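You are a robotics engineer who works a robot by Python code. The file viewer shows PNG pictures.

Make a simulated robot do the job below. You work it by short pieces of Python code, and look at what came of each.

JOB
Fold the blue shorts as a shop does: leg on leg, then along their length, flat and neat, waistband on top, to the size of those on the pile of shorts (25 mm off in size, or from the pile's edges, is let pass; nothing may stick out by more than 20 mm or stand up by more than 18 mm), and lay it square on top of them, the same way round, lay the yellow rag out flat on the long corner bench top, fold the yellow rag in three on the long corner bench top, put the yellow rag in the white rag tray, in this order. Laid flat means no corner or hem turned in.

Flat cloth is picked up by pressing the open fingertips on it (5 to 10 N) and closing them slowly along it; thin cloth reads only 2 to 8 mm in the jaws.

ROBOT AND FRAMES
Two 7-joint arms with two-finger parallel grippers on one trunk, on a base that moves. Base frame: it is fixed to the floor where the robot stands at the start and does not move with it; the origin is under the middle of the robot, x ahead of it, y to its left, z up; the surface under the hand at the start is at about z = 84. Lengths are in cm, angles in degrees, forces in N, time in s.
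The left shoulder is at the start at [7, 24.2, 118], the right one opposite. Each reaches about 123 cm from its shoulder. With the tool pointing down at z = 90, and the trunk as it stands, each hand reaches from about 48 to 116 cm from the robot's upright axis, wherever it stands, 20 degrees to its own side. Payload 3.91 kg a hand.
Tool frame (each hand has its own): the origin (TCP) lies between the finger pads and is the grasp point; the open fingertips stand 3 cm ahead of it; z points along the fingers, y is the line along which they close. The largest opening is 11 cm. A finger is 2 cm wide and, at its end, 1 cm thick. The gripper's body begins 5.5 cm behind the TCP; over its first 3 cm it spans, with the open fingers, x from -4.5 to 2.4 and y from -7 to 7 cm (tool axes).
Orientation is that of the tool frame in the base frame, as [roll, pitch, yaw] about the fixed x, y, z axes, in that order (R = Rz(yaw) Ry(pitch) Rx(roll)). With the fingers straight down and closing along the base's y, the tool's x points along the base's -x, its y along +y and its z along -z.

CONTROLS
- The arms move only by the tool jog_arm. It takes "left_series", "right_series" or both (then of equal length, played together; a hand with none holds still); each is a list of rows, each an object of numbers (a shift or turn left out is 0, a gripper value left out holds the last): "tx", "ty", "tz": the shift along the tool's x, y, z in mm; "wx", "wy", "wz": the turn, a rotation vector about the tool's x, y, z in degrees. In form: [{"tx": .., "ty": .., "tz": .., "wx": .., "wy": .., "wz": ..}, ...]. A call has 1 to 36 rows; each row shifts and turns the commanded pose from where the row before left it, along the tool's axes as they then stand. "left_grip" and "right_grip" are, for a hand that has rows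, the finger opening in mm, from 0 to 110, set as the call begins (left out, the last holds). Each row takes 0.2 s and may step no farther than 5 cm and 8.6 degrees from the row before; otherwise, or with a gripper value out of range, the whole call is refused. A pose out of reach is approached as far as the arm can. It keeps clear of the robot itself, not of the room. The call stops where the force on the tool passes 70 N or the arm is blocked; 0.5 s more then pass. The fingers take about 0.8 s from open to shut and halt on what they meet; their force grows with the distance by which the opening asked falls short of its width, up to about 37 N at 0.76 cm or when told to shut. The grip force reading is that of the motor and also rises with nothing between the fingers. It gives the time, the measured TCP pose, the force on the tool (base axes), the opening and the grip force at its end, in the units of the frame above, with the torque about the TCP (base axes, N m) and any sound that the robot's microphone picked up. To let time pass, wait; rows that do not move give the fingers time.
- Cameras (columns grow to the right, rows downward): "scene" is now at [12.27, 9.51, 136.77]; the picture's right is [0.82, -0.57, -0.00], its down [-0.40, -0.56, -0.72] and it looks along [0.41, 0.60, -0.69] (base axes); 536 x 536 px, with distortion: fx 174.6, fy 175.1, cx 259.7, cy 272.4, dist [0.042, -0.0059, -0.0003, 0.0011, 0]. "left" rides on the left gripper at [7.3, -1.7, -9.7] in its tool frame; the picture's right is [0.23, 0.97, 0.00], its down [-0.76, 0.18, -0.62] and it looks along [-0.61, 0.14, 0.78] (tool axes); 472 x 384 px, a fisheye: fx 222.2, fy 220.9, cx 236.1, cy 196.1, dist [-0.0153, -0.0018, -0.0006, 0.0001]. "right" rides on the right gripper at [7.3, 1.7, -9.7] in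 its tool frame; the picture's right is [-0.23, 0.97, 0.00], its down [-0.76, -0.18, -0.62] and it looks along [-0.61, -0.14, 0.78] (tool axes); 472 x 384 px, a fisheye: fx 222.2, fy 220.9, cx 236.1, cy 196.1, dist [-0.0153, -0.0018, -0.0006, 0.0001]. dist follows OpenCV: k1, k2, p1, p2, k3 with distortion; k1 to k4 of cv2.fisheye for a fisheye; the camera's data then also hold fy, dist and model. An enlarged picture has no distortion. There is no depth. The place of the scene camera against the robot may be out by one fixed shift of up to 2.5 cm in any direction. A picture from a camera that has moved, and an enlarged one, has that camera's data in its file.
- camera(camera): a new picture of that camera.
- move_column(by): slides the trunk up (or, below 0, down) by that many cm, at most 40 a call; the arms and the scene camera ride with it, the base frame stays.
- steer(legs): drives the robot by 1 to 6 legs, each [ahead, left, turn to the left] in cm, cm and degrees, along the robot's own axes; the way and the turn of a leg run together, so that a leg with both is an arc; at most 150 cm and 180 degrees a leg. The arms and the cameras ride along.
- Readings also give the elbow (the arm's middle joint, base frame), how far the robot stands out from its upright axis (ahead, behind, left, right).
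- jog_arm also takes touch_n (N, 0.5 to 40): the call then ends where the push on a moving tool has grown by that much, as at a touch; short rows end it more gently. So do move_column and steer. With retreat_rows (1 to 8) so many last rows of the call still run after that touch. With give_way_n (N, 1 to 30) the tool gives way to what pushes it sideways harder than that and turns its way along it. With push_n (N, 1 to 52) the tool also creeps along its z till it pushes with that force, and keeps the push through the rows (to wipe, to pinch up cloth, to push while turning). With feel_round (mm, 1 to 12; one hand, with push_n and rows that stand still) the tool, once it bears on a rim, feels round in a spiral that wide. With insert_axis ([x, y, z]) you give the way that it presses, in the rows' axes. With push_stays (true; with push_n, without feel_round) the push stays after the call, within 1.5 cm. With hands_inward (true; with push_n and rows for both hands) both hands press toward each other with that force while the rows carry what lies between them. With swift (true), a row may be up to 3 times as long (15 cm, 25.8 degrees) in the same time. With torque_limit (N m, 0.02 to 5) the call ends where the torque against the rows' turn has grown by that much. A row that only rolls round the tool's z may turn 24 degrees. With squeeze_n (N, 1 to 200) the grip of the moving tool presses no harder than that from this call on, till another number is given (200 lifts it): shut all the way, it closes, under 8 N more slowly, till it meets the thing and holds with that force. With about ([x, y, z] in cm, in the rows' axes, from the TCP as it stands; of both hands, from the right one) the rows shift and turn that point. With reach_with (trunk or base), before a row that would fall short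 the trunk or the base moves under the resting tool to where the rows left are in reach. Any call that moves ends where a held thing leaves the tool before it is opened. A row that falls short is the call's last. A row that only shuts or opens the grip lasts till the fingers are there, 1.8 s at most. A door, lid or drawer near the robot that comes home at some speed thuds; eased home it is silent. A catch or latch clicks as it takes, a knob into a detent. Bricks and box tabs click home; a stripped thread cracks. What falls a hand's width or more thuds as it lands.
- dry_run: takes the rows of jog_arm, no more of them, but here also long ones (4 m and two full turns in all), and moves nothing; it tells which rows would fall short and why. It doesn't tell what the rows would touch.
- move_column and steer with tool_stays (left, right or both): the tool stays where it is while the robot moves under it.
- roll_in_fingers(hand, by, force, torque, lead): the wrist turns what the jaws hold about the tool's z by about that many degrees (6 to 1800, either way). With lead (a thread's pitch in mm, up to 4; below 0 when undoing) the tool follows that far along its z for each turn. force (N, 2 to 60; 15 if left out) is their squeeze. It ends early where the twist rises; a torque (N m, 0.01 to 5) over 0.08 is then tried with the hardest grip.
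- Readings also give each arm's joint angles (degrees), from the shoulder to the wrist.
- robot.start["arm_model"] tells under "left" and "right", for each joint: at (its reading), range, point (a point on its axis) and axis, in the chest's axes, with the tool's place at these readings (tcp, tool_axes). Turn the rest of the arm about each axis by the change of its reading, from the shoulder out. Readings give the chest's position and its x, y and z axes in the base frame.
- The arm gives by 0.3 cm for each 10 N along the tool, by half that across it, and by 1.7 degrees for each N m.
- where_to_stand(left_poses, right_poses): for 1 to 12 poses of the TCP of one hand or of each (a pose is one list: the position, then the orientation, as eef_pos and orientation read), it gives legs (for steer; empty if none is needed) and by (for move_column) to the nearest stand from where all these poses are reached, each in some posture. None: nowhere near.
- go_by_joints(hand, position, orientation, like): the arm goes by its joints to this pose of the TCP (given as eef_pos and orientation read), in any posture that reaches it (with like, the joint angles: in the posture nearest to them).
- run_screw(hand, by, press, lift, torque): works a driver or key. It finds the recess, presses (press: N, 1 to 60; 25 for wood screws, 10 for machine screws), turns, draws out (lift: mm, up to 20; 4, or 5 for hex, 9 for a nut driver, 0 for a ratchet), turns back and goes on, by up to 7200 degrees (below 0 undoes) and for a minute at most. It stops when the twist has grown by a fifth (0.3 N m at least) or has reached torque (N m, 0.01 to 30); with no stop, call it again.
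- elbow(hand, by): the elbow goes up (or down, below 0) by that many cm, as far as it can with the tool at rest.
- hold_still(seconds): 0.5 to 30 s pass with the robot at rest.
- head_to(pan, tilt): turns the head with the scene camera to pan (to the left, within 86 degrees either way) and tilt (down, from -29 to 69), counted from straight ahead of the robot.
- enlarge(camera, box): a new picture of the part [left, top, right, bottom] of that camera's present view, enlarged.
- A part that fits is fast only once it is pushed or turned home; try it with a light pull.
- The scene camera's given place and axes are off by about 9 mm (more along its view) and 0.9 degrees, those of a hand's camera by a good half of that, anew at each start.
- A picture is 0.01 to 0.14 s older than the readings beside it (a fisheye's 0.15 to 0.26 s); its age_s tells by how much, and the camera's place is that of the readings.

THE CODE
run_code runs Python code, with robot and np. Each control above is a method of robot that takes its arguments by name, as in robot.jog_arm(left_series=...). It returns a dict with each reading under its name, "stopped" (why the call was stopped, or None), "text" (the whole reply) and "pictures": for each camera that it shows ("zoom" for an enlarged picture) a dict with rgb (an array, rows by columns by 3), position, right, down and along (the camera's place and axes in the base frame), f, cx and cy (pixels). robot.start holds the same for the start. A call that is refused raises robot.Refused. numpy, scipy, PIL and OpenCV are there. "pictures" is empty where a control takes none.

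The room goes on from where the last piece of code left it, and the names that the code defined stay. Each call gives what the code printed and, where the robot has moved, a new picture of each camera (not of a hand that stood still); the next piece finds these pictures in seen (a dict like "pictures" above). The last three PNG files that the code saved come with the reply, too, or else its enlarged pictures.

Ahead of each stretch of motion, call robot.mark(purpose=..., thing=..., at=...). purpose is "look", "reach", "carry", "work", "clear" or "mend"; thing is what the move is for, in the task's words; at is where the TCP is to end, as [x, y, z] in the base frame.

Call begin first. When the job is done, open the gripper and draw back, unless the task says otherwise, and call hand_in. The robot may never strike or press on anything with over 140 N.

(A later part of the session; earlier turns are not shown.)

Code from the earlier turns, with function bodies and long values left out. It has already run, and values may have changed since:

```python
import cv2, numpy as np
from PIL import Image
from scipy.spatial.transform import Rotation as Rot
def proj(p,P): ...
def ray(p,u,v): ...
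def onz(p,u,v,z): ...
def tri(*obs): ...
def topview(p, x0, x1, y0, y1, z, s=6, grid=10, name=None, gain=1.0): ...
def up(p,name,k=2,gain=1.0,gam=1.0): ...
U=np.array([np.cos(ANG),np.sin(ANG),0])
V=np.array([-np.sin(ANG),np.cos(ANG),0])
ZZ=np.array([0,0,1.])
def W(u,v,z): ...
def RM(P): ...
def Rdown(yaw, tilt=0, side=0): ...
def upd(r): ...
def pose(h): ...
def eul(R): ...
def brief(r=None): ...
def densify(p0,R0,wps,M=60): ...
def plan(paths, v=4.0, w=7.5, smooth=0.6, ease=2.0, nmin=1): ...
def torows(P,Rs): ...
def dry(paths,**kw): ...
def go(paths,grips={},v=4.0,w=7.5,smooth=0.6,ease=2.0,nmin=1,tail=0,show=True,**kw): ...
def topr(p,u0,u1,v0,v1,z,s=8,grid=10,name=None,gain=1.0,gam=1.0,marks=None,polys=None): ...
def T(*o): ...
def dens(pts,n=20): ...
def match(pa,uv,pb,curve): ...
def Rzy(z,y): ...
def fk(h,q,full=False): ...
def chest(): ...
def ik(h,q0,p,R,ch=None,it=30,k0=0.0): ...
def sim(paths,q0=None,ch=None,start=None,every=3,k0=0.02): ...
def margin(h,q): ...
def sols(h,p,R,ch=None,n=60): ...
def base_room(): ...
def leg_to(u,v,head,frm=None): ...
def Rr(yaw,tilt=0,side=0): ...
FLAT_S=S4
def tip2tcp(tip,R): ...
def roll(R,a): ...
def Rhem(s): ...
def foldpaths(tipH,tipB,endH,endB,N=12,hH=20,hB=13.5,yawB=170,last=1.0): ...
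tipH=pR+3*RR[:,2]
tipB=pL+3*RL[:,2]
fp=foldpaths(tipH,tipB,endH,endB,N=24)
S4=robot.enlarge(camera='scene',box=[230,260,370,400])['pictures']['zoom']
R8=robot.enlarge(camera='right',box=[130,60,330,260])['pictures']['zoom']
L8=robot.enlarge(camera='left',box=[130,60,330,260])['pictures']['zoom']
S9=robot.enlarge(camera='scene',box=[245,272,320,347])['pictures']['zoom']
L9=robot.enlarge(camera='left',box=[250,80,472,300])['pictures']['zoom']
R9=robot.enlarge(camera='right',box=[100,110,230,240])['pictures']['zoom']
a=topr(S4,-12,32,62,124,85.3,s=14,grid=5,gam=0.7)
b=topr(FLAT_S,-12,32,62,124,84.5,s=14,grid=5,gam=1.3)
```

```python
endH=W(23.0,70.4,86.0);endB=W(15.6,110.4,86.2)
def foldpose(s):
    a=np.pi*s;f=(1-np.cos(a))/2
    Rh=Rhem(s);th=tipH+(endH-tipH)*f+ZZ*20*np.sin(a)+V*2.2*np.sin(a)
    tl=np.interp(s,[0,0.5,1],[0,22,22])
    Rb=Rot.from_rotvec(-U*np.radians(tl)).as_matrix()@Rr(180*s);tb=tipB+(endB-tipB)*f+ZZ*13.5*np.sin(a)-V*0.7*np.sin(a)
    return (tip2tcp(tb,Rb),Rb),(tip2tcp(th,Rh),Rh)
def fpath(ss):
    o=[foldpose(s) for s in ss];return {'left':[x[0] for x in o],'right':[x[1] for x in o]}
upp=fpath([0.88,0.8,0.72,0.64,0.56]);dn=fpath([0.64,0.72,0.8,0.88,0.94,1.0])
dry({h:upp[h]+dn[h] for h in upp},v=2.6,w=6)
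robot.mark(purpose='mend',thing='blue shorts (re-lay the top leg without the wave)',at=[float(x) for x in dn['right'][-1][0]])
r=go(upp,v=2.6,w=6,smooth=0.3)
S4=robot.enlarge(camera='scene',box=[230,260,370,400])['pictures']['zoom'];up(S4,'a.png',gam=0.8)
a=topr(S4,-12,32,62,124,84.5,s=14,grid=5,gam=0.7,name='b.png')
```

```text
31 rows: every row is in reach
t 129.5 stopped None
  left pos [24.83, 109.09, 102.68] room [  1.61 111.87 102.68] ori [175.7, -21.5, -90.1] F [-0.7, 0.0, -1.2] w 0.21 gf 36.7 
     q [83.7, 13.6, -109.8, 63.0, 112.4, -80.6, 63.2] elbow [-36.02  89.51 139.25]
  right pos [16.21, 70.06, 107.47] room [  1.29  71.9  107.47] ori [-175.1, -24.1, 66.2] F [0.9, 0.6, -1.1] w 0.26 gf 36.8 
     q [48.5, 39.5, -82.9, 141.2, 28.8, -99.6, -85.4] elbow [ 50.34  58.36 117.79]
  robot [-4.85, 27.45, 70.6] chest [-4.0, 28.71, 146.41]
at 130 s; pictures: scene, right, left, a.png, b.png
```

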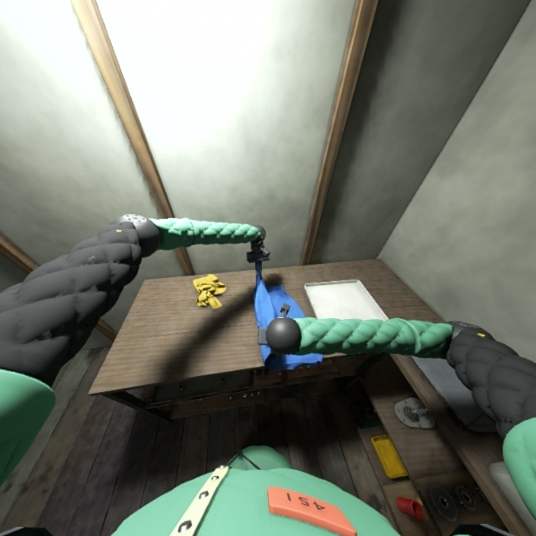

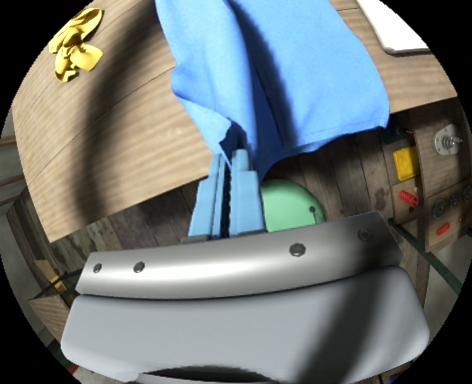

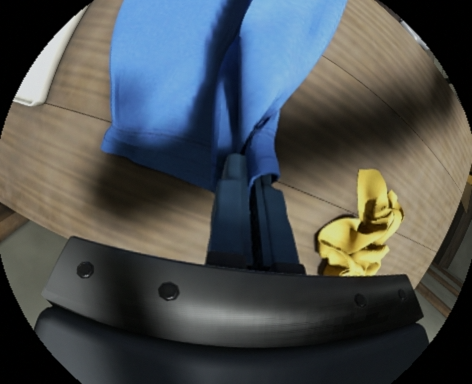

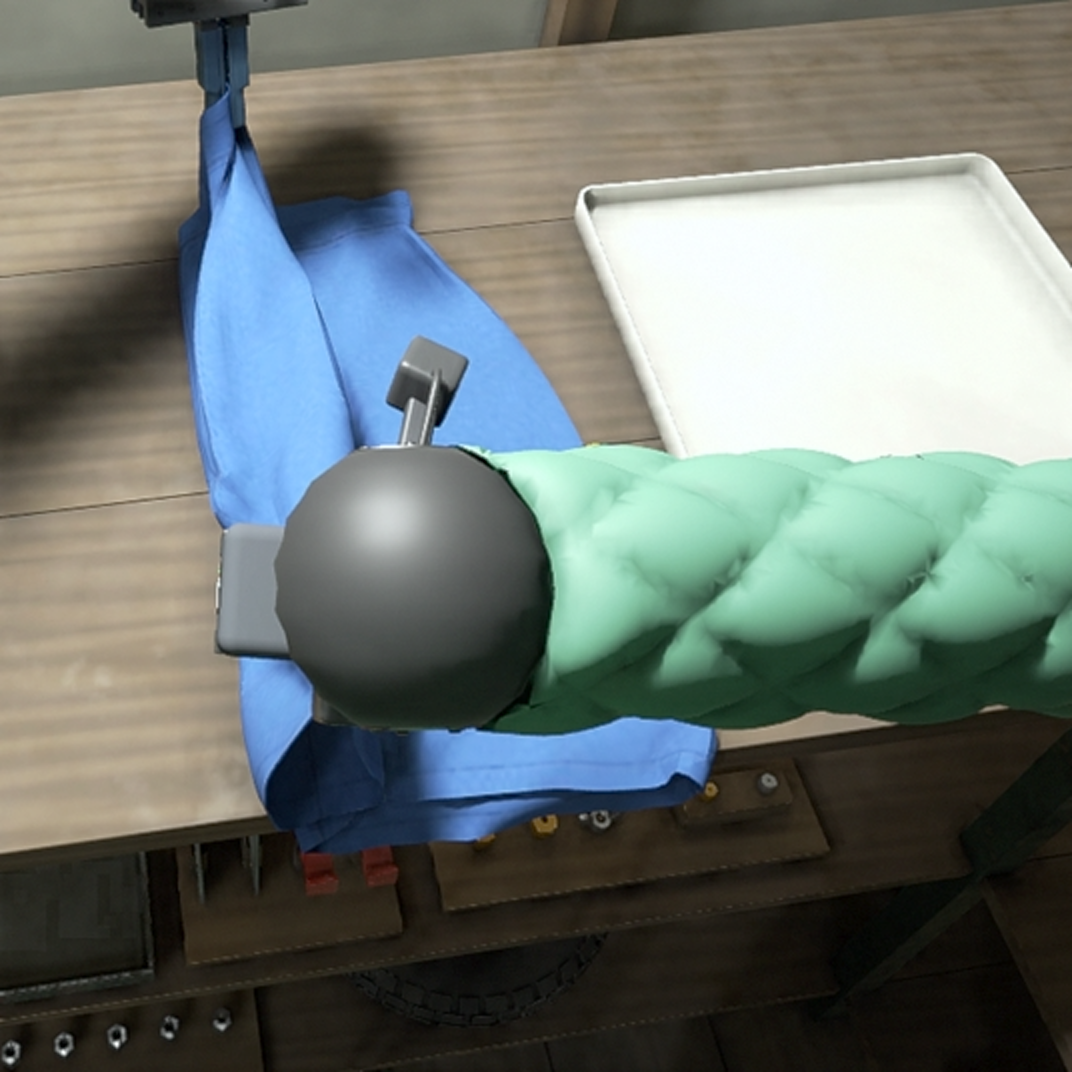

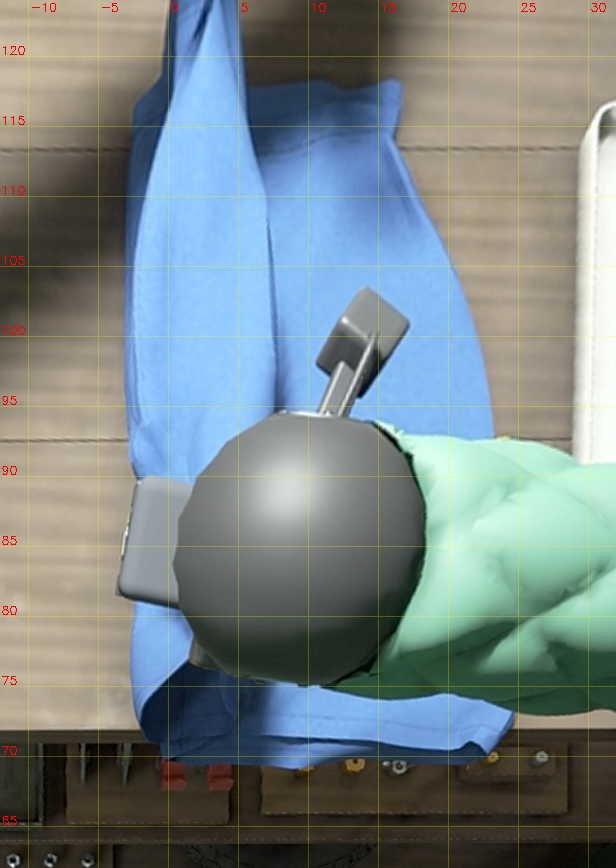

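```python
r=go(dn,v=2.4,w=6,smooth=0.3)
S4=robot.enlarge(camera='scene',box=[230,260,370,400])['pictures']['zoom'];up(S4,'a.png',gam=0.8)
a=topr(S4,-12,32,62,124,85.3,s=14,grid=5,gam=0.7,name='b.png')
R9=robot.enlarge(camera='right',box=[100,90,300,290])['pictures']['zoom'];up(R9,'c.png',gam=0.8)
```

```text
t 134.2 stopped None
  left pos [38.4, 105.77, 88.87] room [ 15.57 111.44  88.87] ori [157.9, 0.2, -12.2] F [0.1, -0.6, 1.3] w 0.21 gf 36.7 
     q [71.3, -9.9, -113.9, 26.0, 115.7, -80.6, 130.1] elbow [-14.4   83.31 128.07]
  right pos [36.86, 62.09, 88.32] room [23.15 68.4  88.32] ori [-135.2, -0.1, -11.9] F [0.3, -0.4, 0.8] w 0.26 gf 36.7 
     q [9.9, 63.9, -67.1, 129.4, -15.8, -57.0, -8.2] elbow [ 62.1   29.58 120.4 ]
  robot [-4.85, 27.45, 70.6] chest [-3.56, 28.24, 146.51]
at 134 s; pictures: scene, right, left, a.png, b.png, c.png
```

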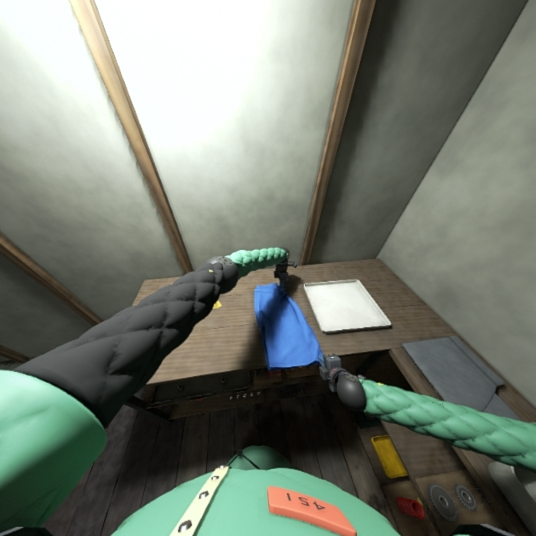

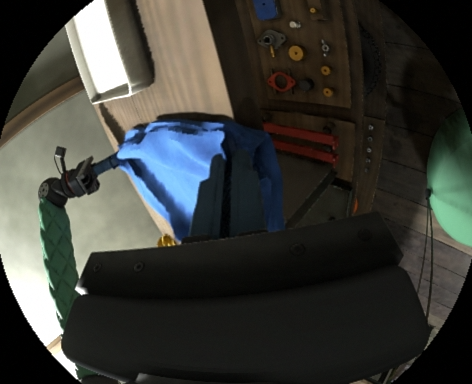

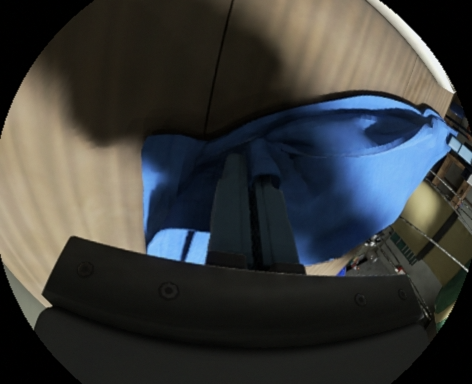

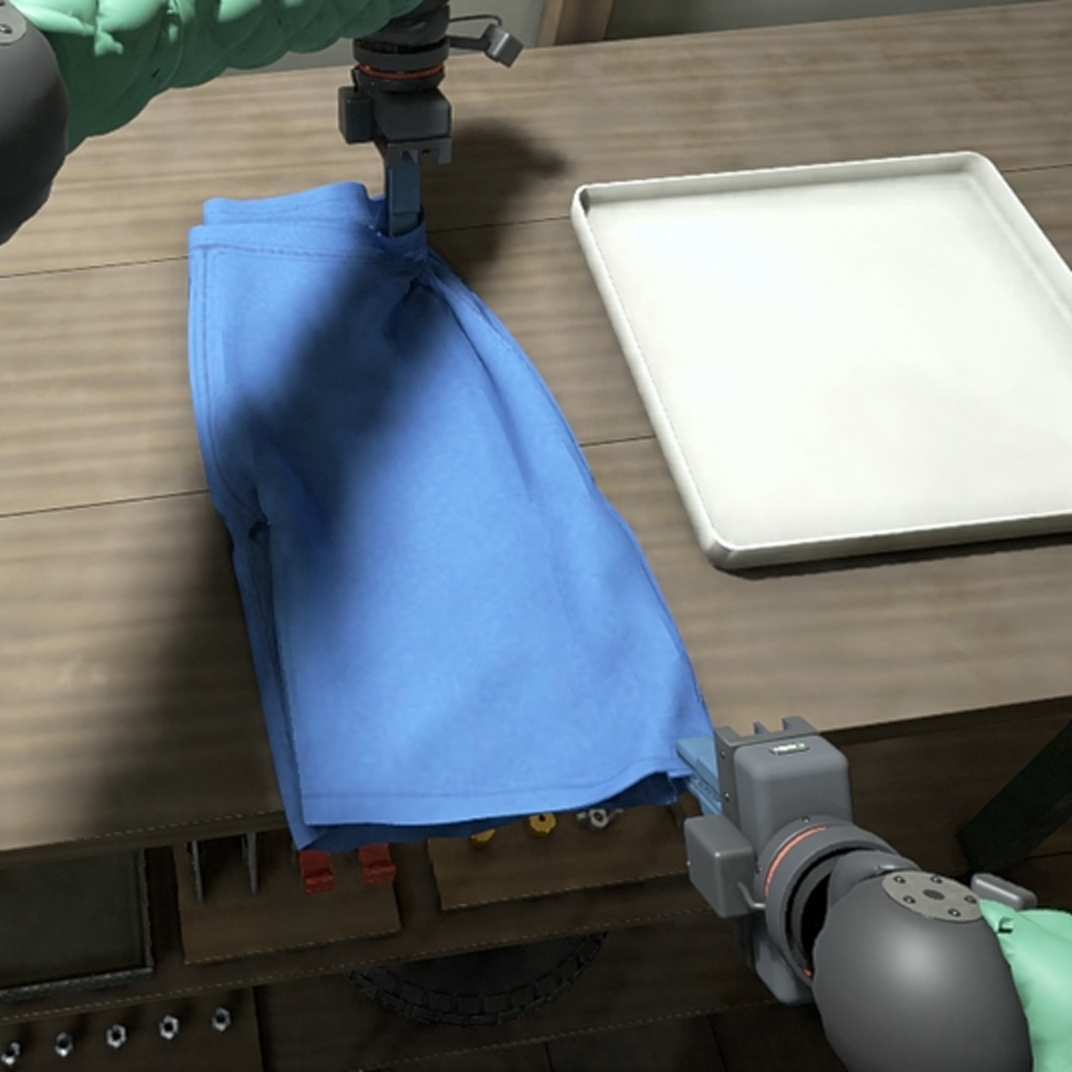

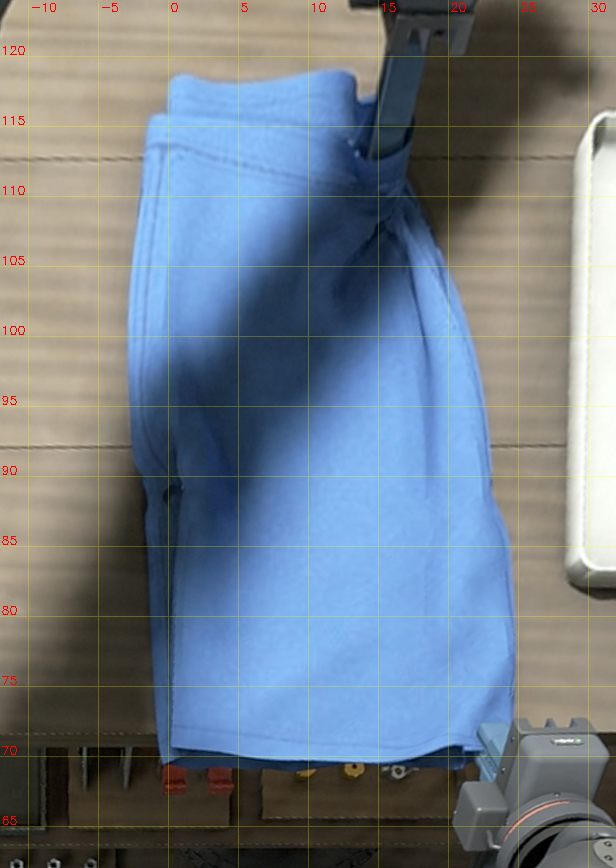

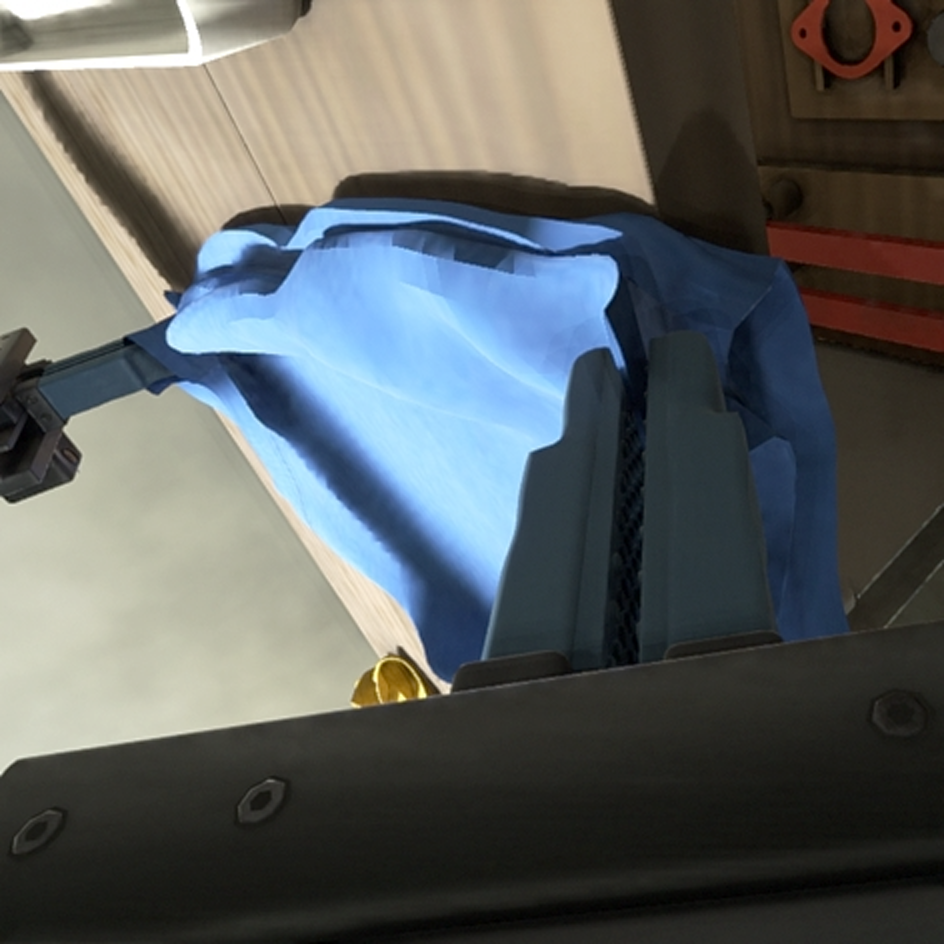

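```python
robot.mark(purpose='clear',thing='blue shorts (hem corner)',at=[float(x) for x in W(26,66,98)])
r=upd(robot.jog_arm(right_series=[{'tx':0}],right_grip=22))
p,R=pose('right')
r=go({'right':[(p-R[:,2]*3.5,R),(W(26,66,98),Rr(180,0,-30))]},v=2.5)
S4=robot.enlarge(camera='scene',box=[230,260,370,400])['pictures']['zoom'];up(S4,'a.png',gam=0.8)
L9=robot.enlarge(camera='left',box=[130,30,450,300])['pictures']['zoom'];up(L9,'b.png',gam=0.7)
R9=robot.enlarge(camera='right',box=[80,70,280,270])['pictures']['zoom'];up(R9,'c.png',gam=0.8)
```

```text
t 137.6 stopped None
  left pos [38.37, 105.78, 88.86] room [ 15.54 111.45  88.86] ori [157.9, 0.2, -12.2] F [0.0, -0.2, 0.4] w 0.21 gf 37.5 
     q [71.3, -9.8, -113.9, 26.3, 115.7, -80.5, 130.2] elbow [-14.4   83.36 128.2 ]
  right pos [39.14, 58.93, 98.03] room [26.03 65.78 98.03] ori [-150.1, 0.0, -11.9] F [0.0, -0.9, 0.0] w 2.12 gf 0.0 
     q [17.6, 73.4, -64.8, 140.6, 13.3, -64.2, -18.9] elbow [ 66.13  30.43 129.1 ]
  robot [-4.85, 27.45, 70.6] chest [-3.51, 28.25, 146.51]
at 138 s; pictures: scene, right, a.png, b.png, c.png
```

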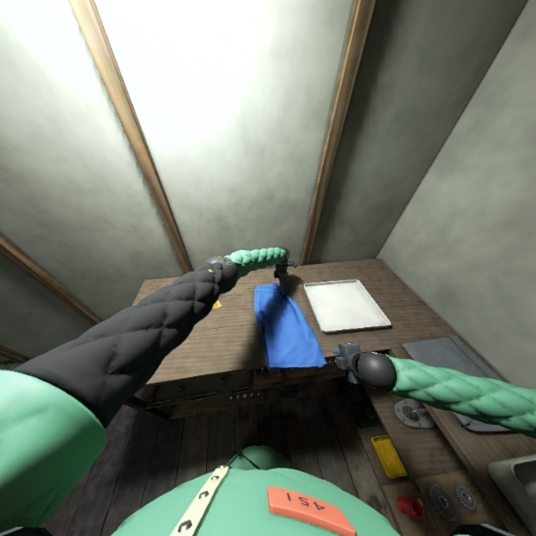

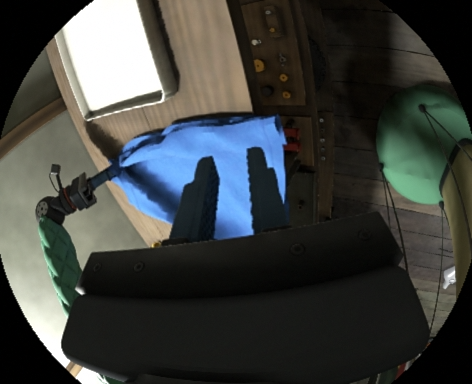

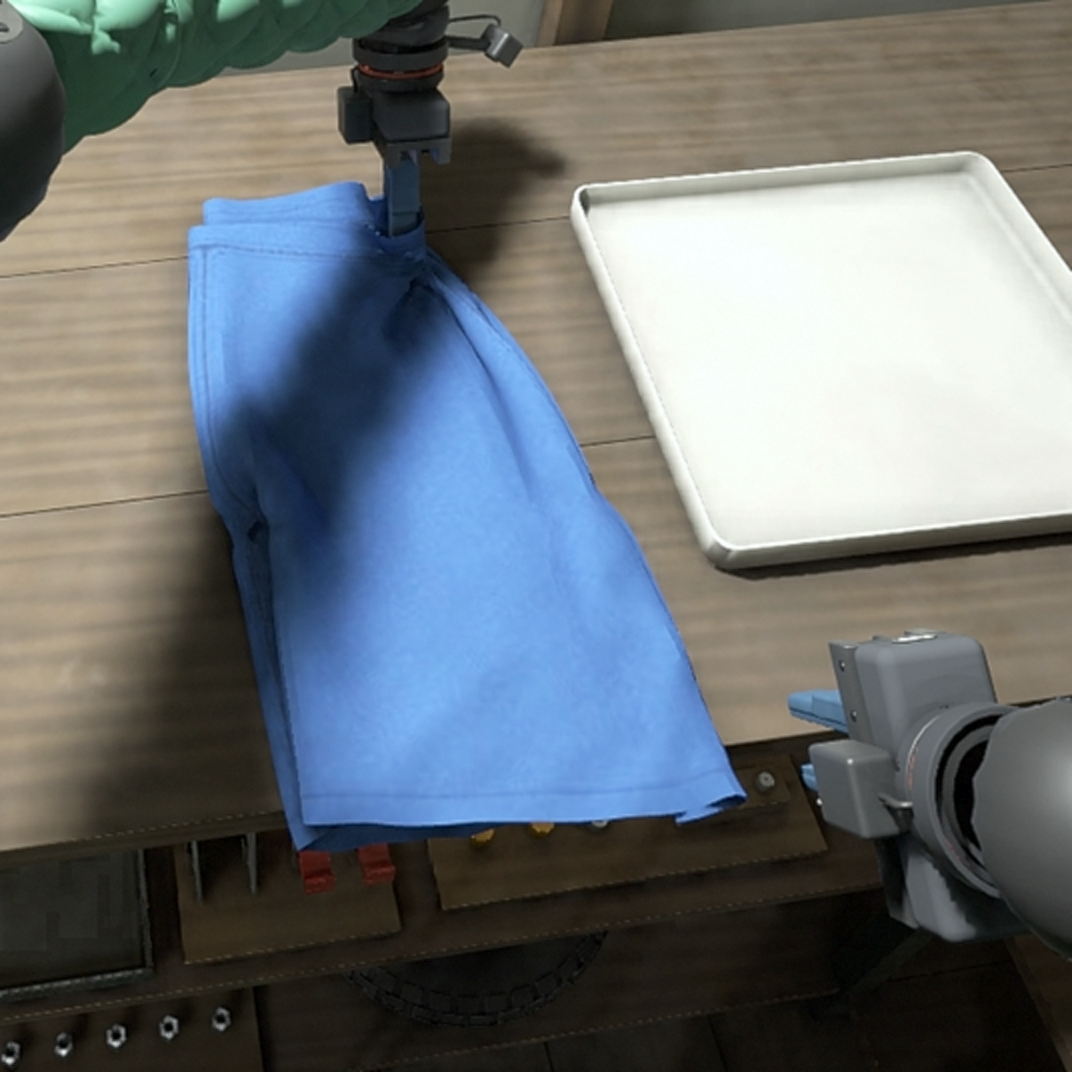

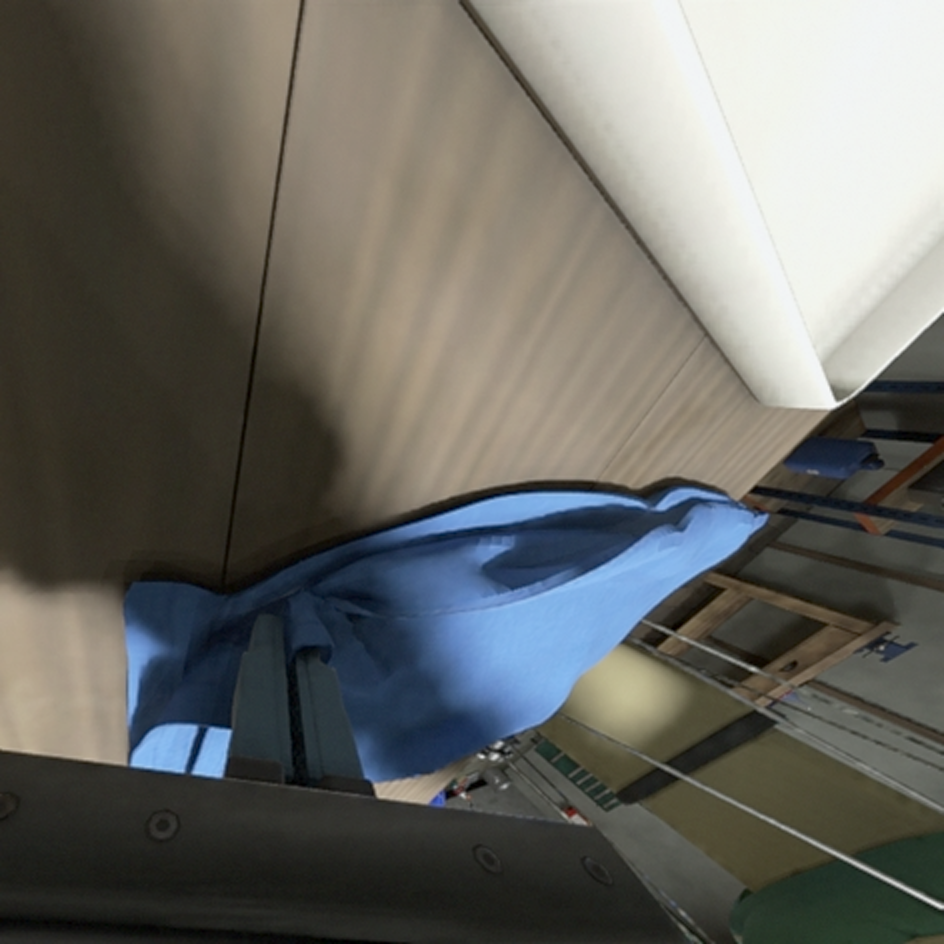

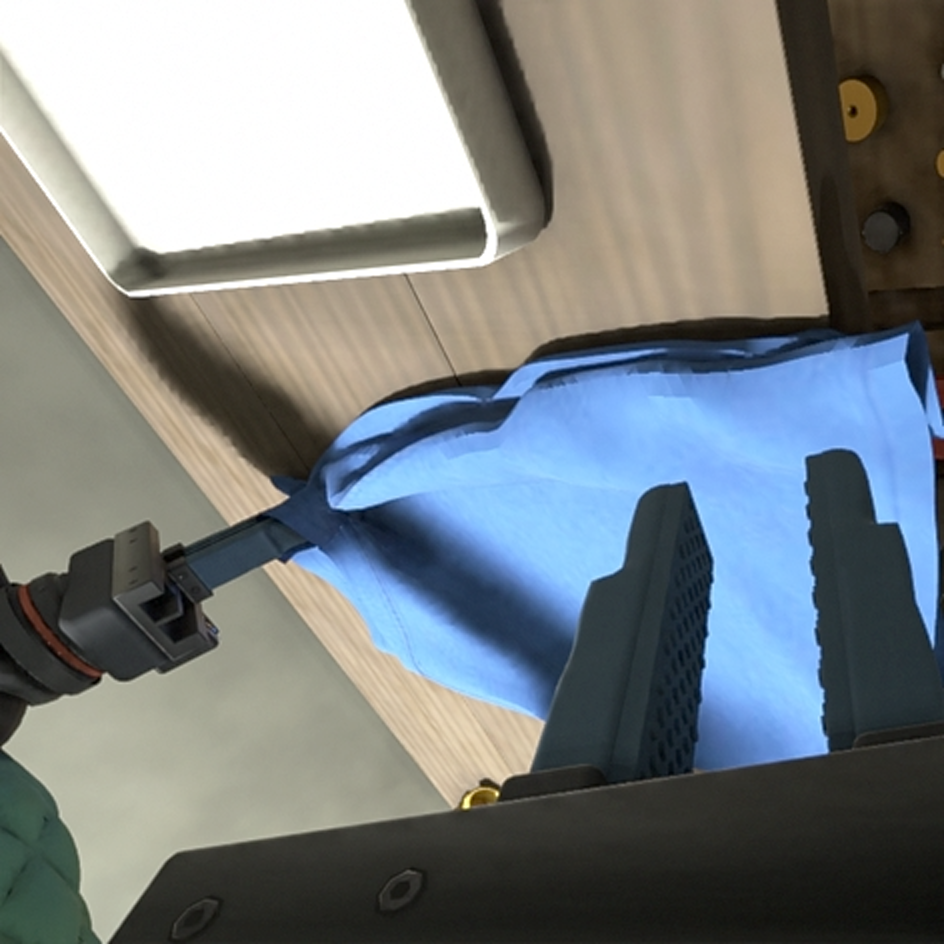

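```python
p,R=pose('left')
wp=[(p+W(0.4,1.6,1.2),R),(p+W(0.5,3.0,4),R),(W(12,110,101),Rr(170,0,8))]
dry({'left':wp})
robot.mark(purpose='clear',thing='blue shorts (waistband corner)',at=[float(x) for x in wp[-1][0]])
r=upd(robot.jog_arm(left_series=[{'tx':0}],left_grip=13))
r=go({'left':wp},v=1.6)
S4=robot.enlarge(camera='scene',box=[230,260,370,400])['pictures']['zoom'];up(S4,'a.png',gam=0.8)
L9=robot.enlarge(camera='left',box=[130,30,450,300])['pictures']['zoom'];up(L9,'b.png',gam=0.7)
R9=robot.enlarge(camera='right',box=[80,70,280,270])['pictures']['zoom'];up(R9,'c.png',gam=0.8)
```

```text
6 rows: left hand would fall short: row 2 (row 2: the arm is stretched; short by 1.8 cm and 0.0 degrees; another posture of the arm reaches the last pose; with reach_with the robot looks for a place from which the rows are in reach)
t 140.2 stopped None
  left pos [38.81, 106.97, 89.54] room [ 15.72 112.7   89.54] ori [157.6, 0.1, -12.1] F [0.3, -0.5, 0.0] w 1.29 gf 0.0 
     q [70.6, -12.2, -113.3, 20.2, 115.7, -82.7, 127.2] elbow [-12.3   82.27 127.83]
  right pos [39.15, 58.95, 98.0] room [26.04 65.8  98.  ] ori [-150.1, 0.0, -11.9] F [-0.1, 0.0, -0.6] w 2.12 gf 0.0 
     q [17.6, 73.3, -64.8, 140.6, 13.3, -64.3, -18.9] elbow [ 65.95  30.   129.07]
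  robot [-4.85, 27.45, 70.6] chest [-3.47, 28.3, 146.52]
at 140 s; pictures: scene, left, a.png, b.png, c.png
```

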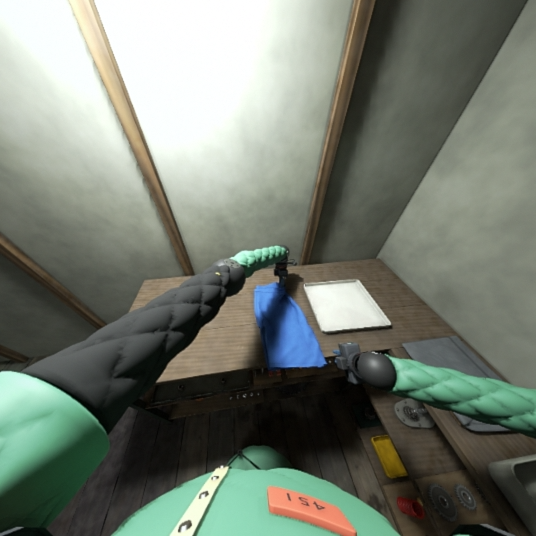

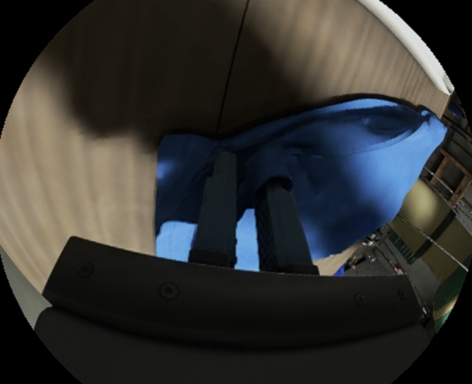

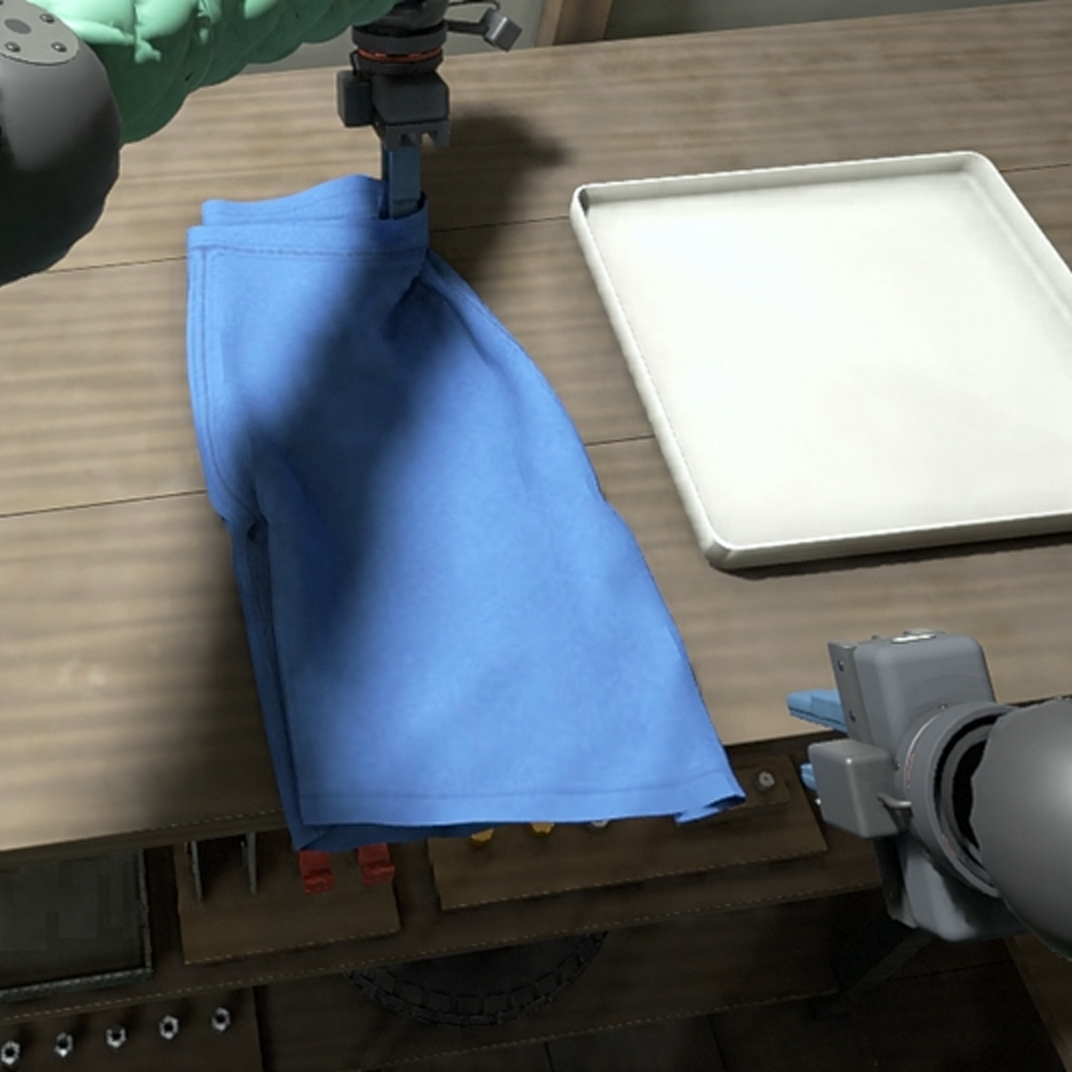

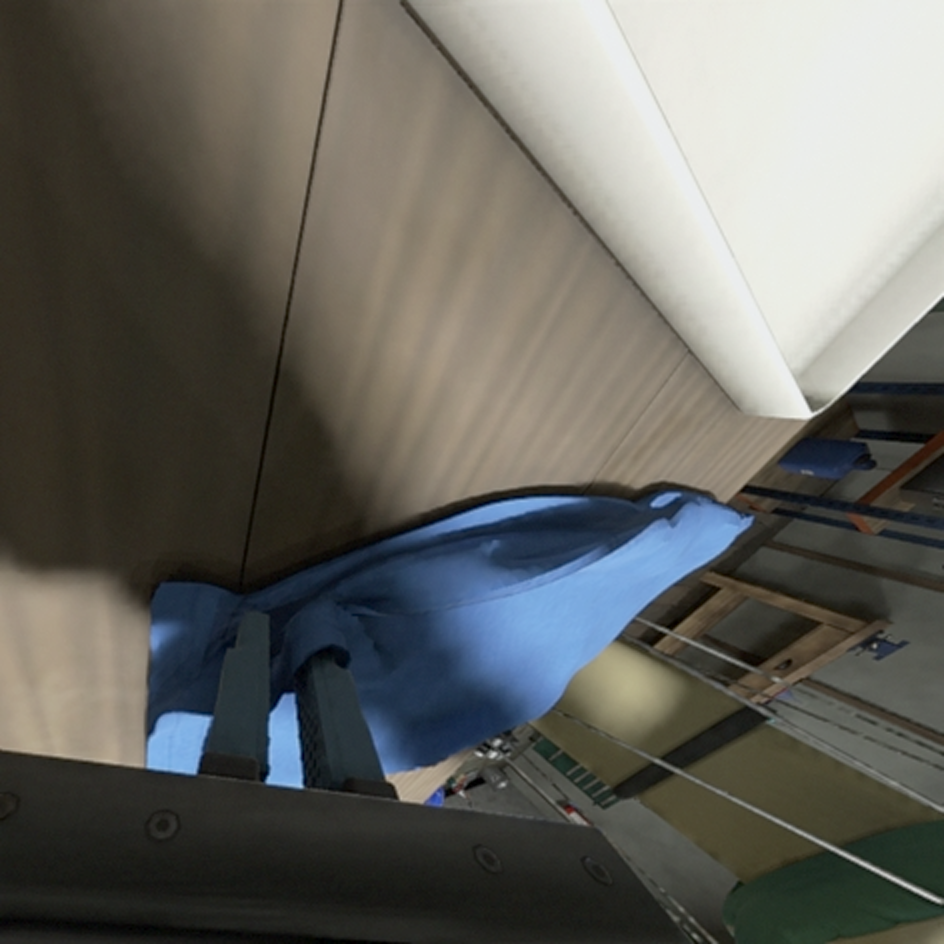

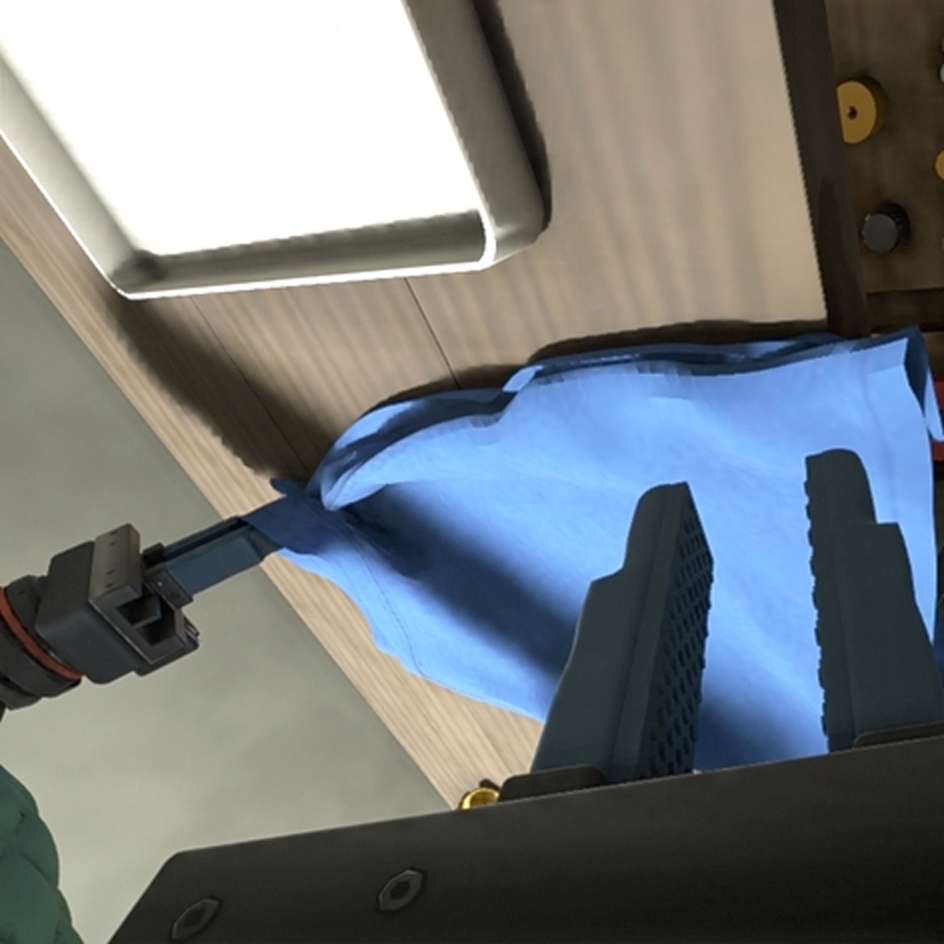

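```python
def tp(u,v,z,R): return (tip2tcp(W(u,v,z),R),R)
wp=[tp(16.2,113.8,88.0,Rr(180,0,10)),tp(16.3,115.6,90.5,Rr(180,0,3)),tp(15.5,115,96,Rr(178,0,0))]
d=dry({'left':wp},v=1.6)
if 'every row' in d['text']:
    r=go({'left':wp},v=1.6)
    S4=robot.enlarge(camera='scene',box=[230,260,370,400])['pictures']['zoom'];up(S4,'a.png',gam=0.8)
    L9=robot.enlarge(camera='left',box=[130,30,450,300])['pictures']['zoom'];up(L9,'b.png',gam=0.7)
    R9=robot.enlarge(camera='right',box=[80,70,280,270])['pictures']['zoom'];up(R9,'c.png',gam=0.8)
```

```text
9 rows: every row is in reach
t 142.2 stopped None
  left pos [38.98, 108.81, 99.31] room [ 15.51 114.54  99.31] ori [-179.4, -0.4, -14.0] F [0.6, -0.4, 0.0] w 1.29 gf 0.0 
     q [87.4, -0.8, -122.7, 56.6, 106.4, -60.5, 149.6] elbow [-22.61  88.56 142.09]
  right pos [39.17, 58.94, 97.99] room [26.06 65.8  97.99] ori [-150.1, 0.0, -11.9] F [-0.4, -0.5, 0.3] w 2.12 gf 0.0 
     q [17.6, 73.5, -64.7, 140.7, 13.4, -64.1, -18.9] elbow [ 66.22  30.06 129.17]
  robot [-4.85, 27.45, 70.6] chest [-3.64, 28.3, 146.25]
at 142 s; pictures: scene, left, a.png, b.png, c.png
```

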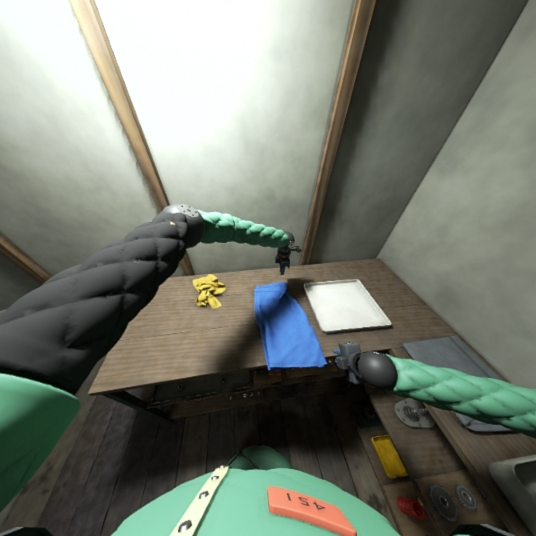

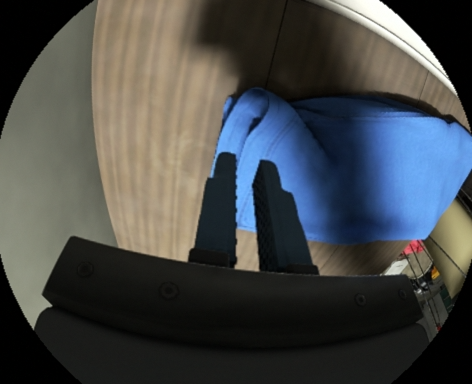

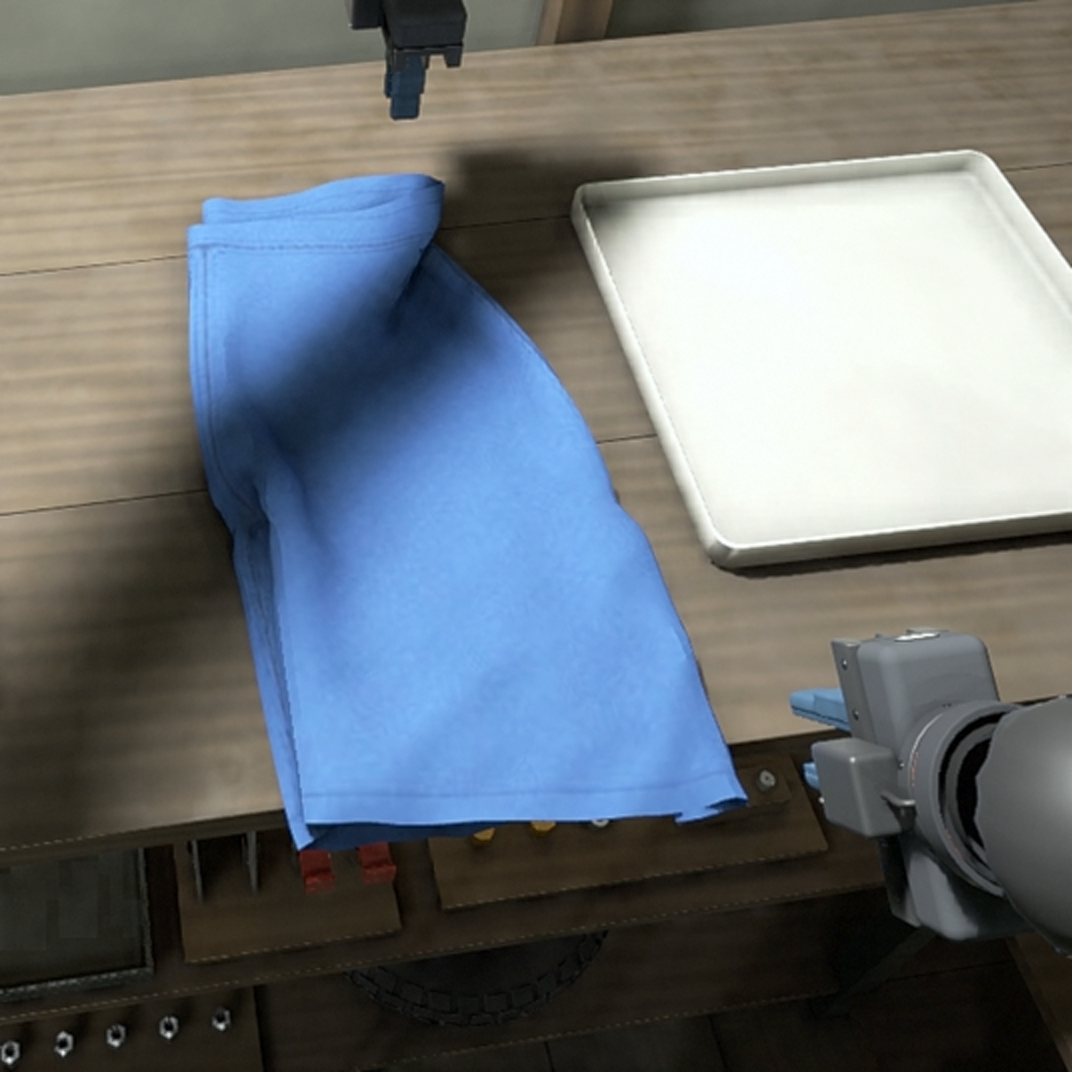

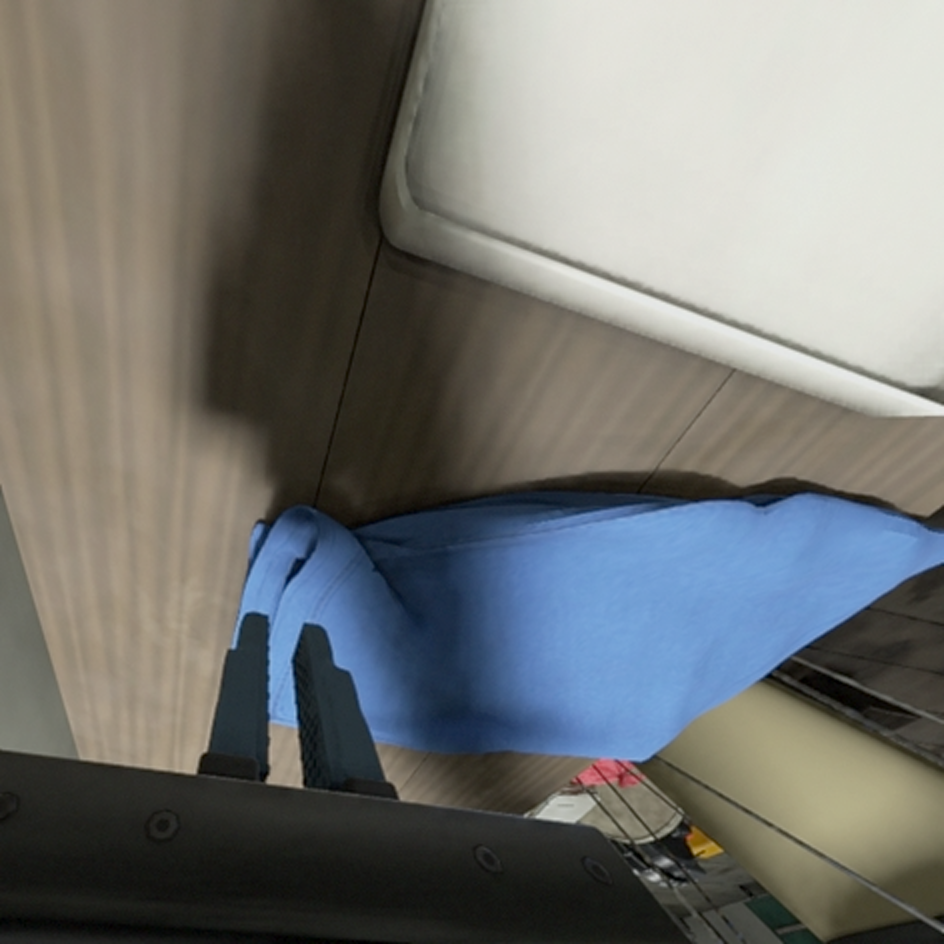

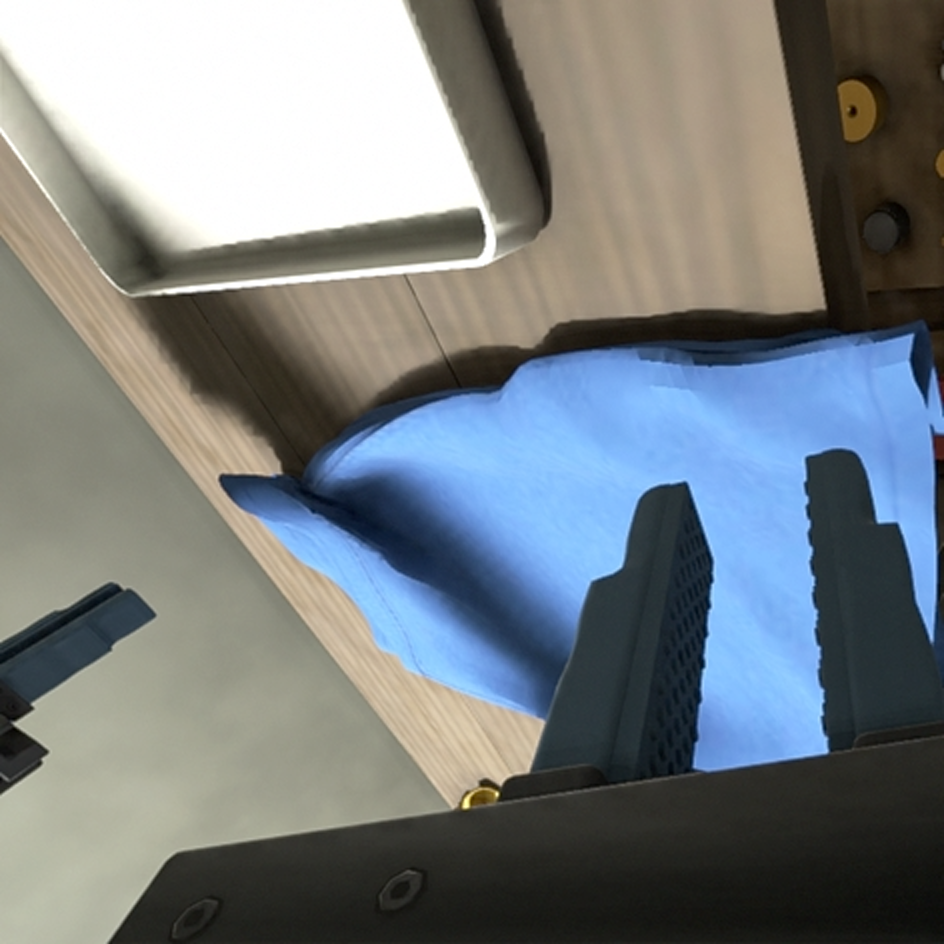

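```python
S9=robot.enlarge(camera='scene',box=[248,272,298,322])['pictures']['zoom'];up(S9,'a.png',gam=0.8)
L9=robot.enlarge(camera='left',box=[200,75,340,215])['pictures']['zoom'];up(L9,'b.png',gam=0.7)
R9=robot.enlarge(camera='right',box=[100,130,180,210])['pictures']['zoom'];up(R9,'c.png',gam=0.8)
```

```text
at 142 s; pictures: a.png, b.png, c.png
```

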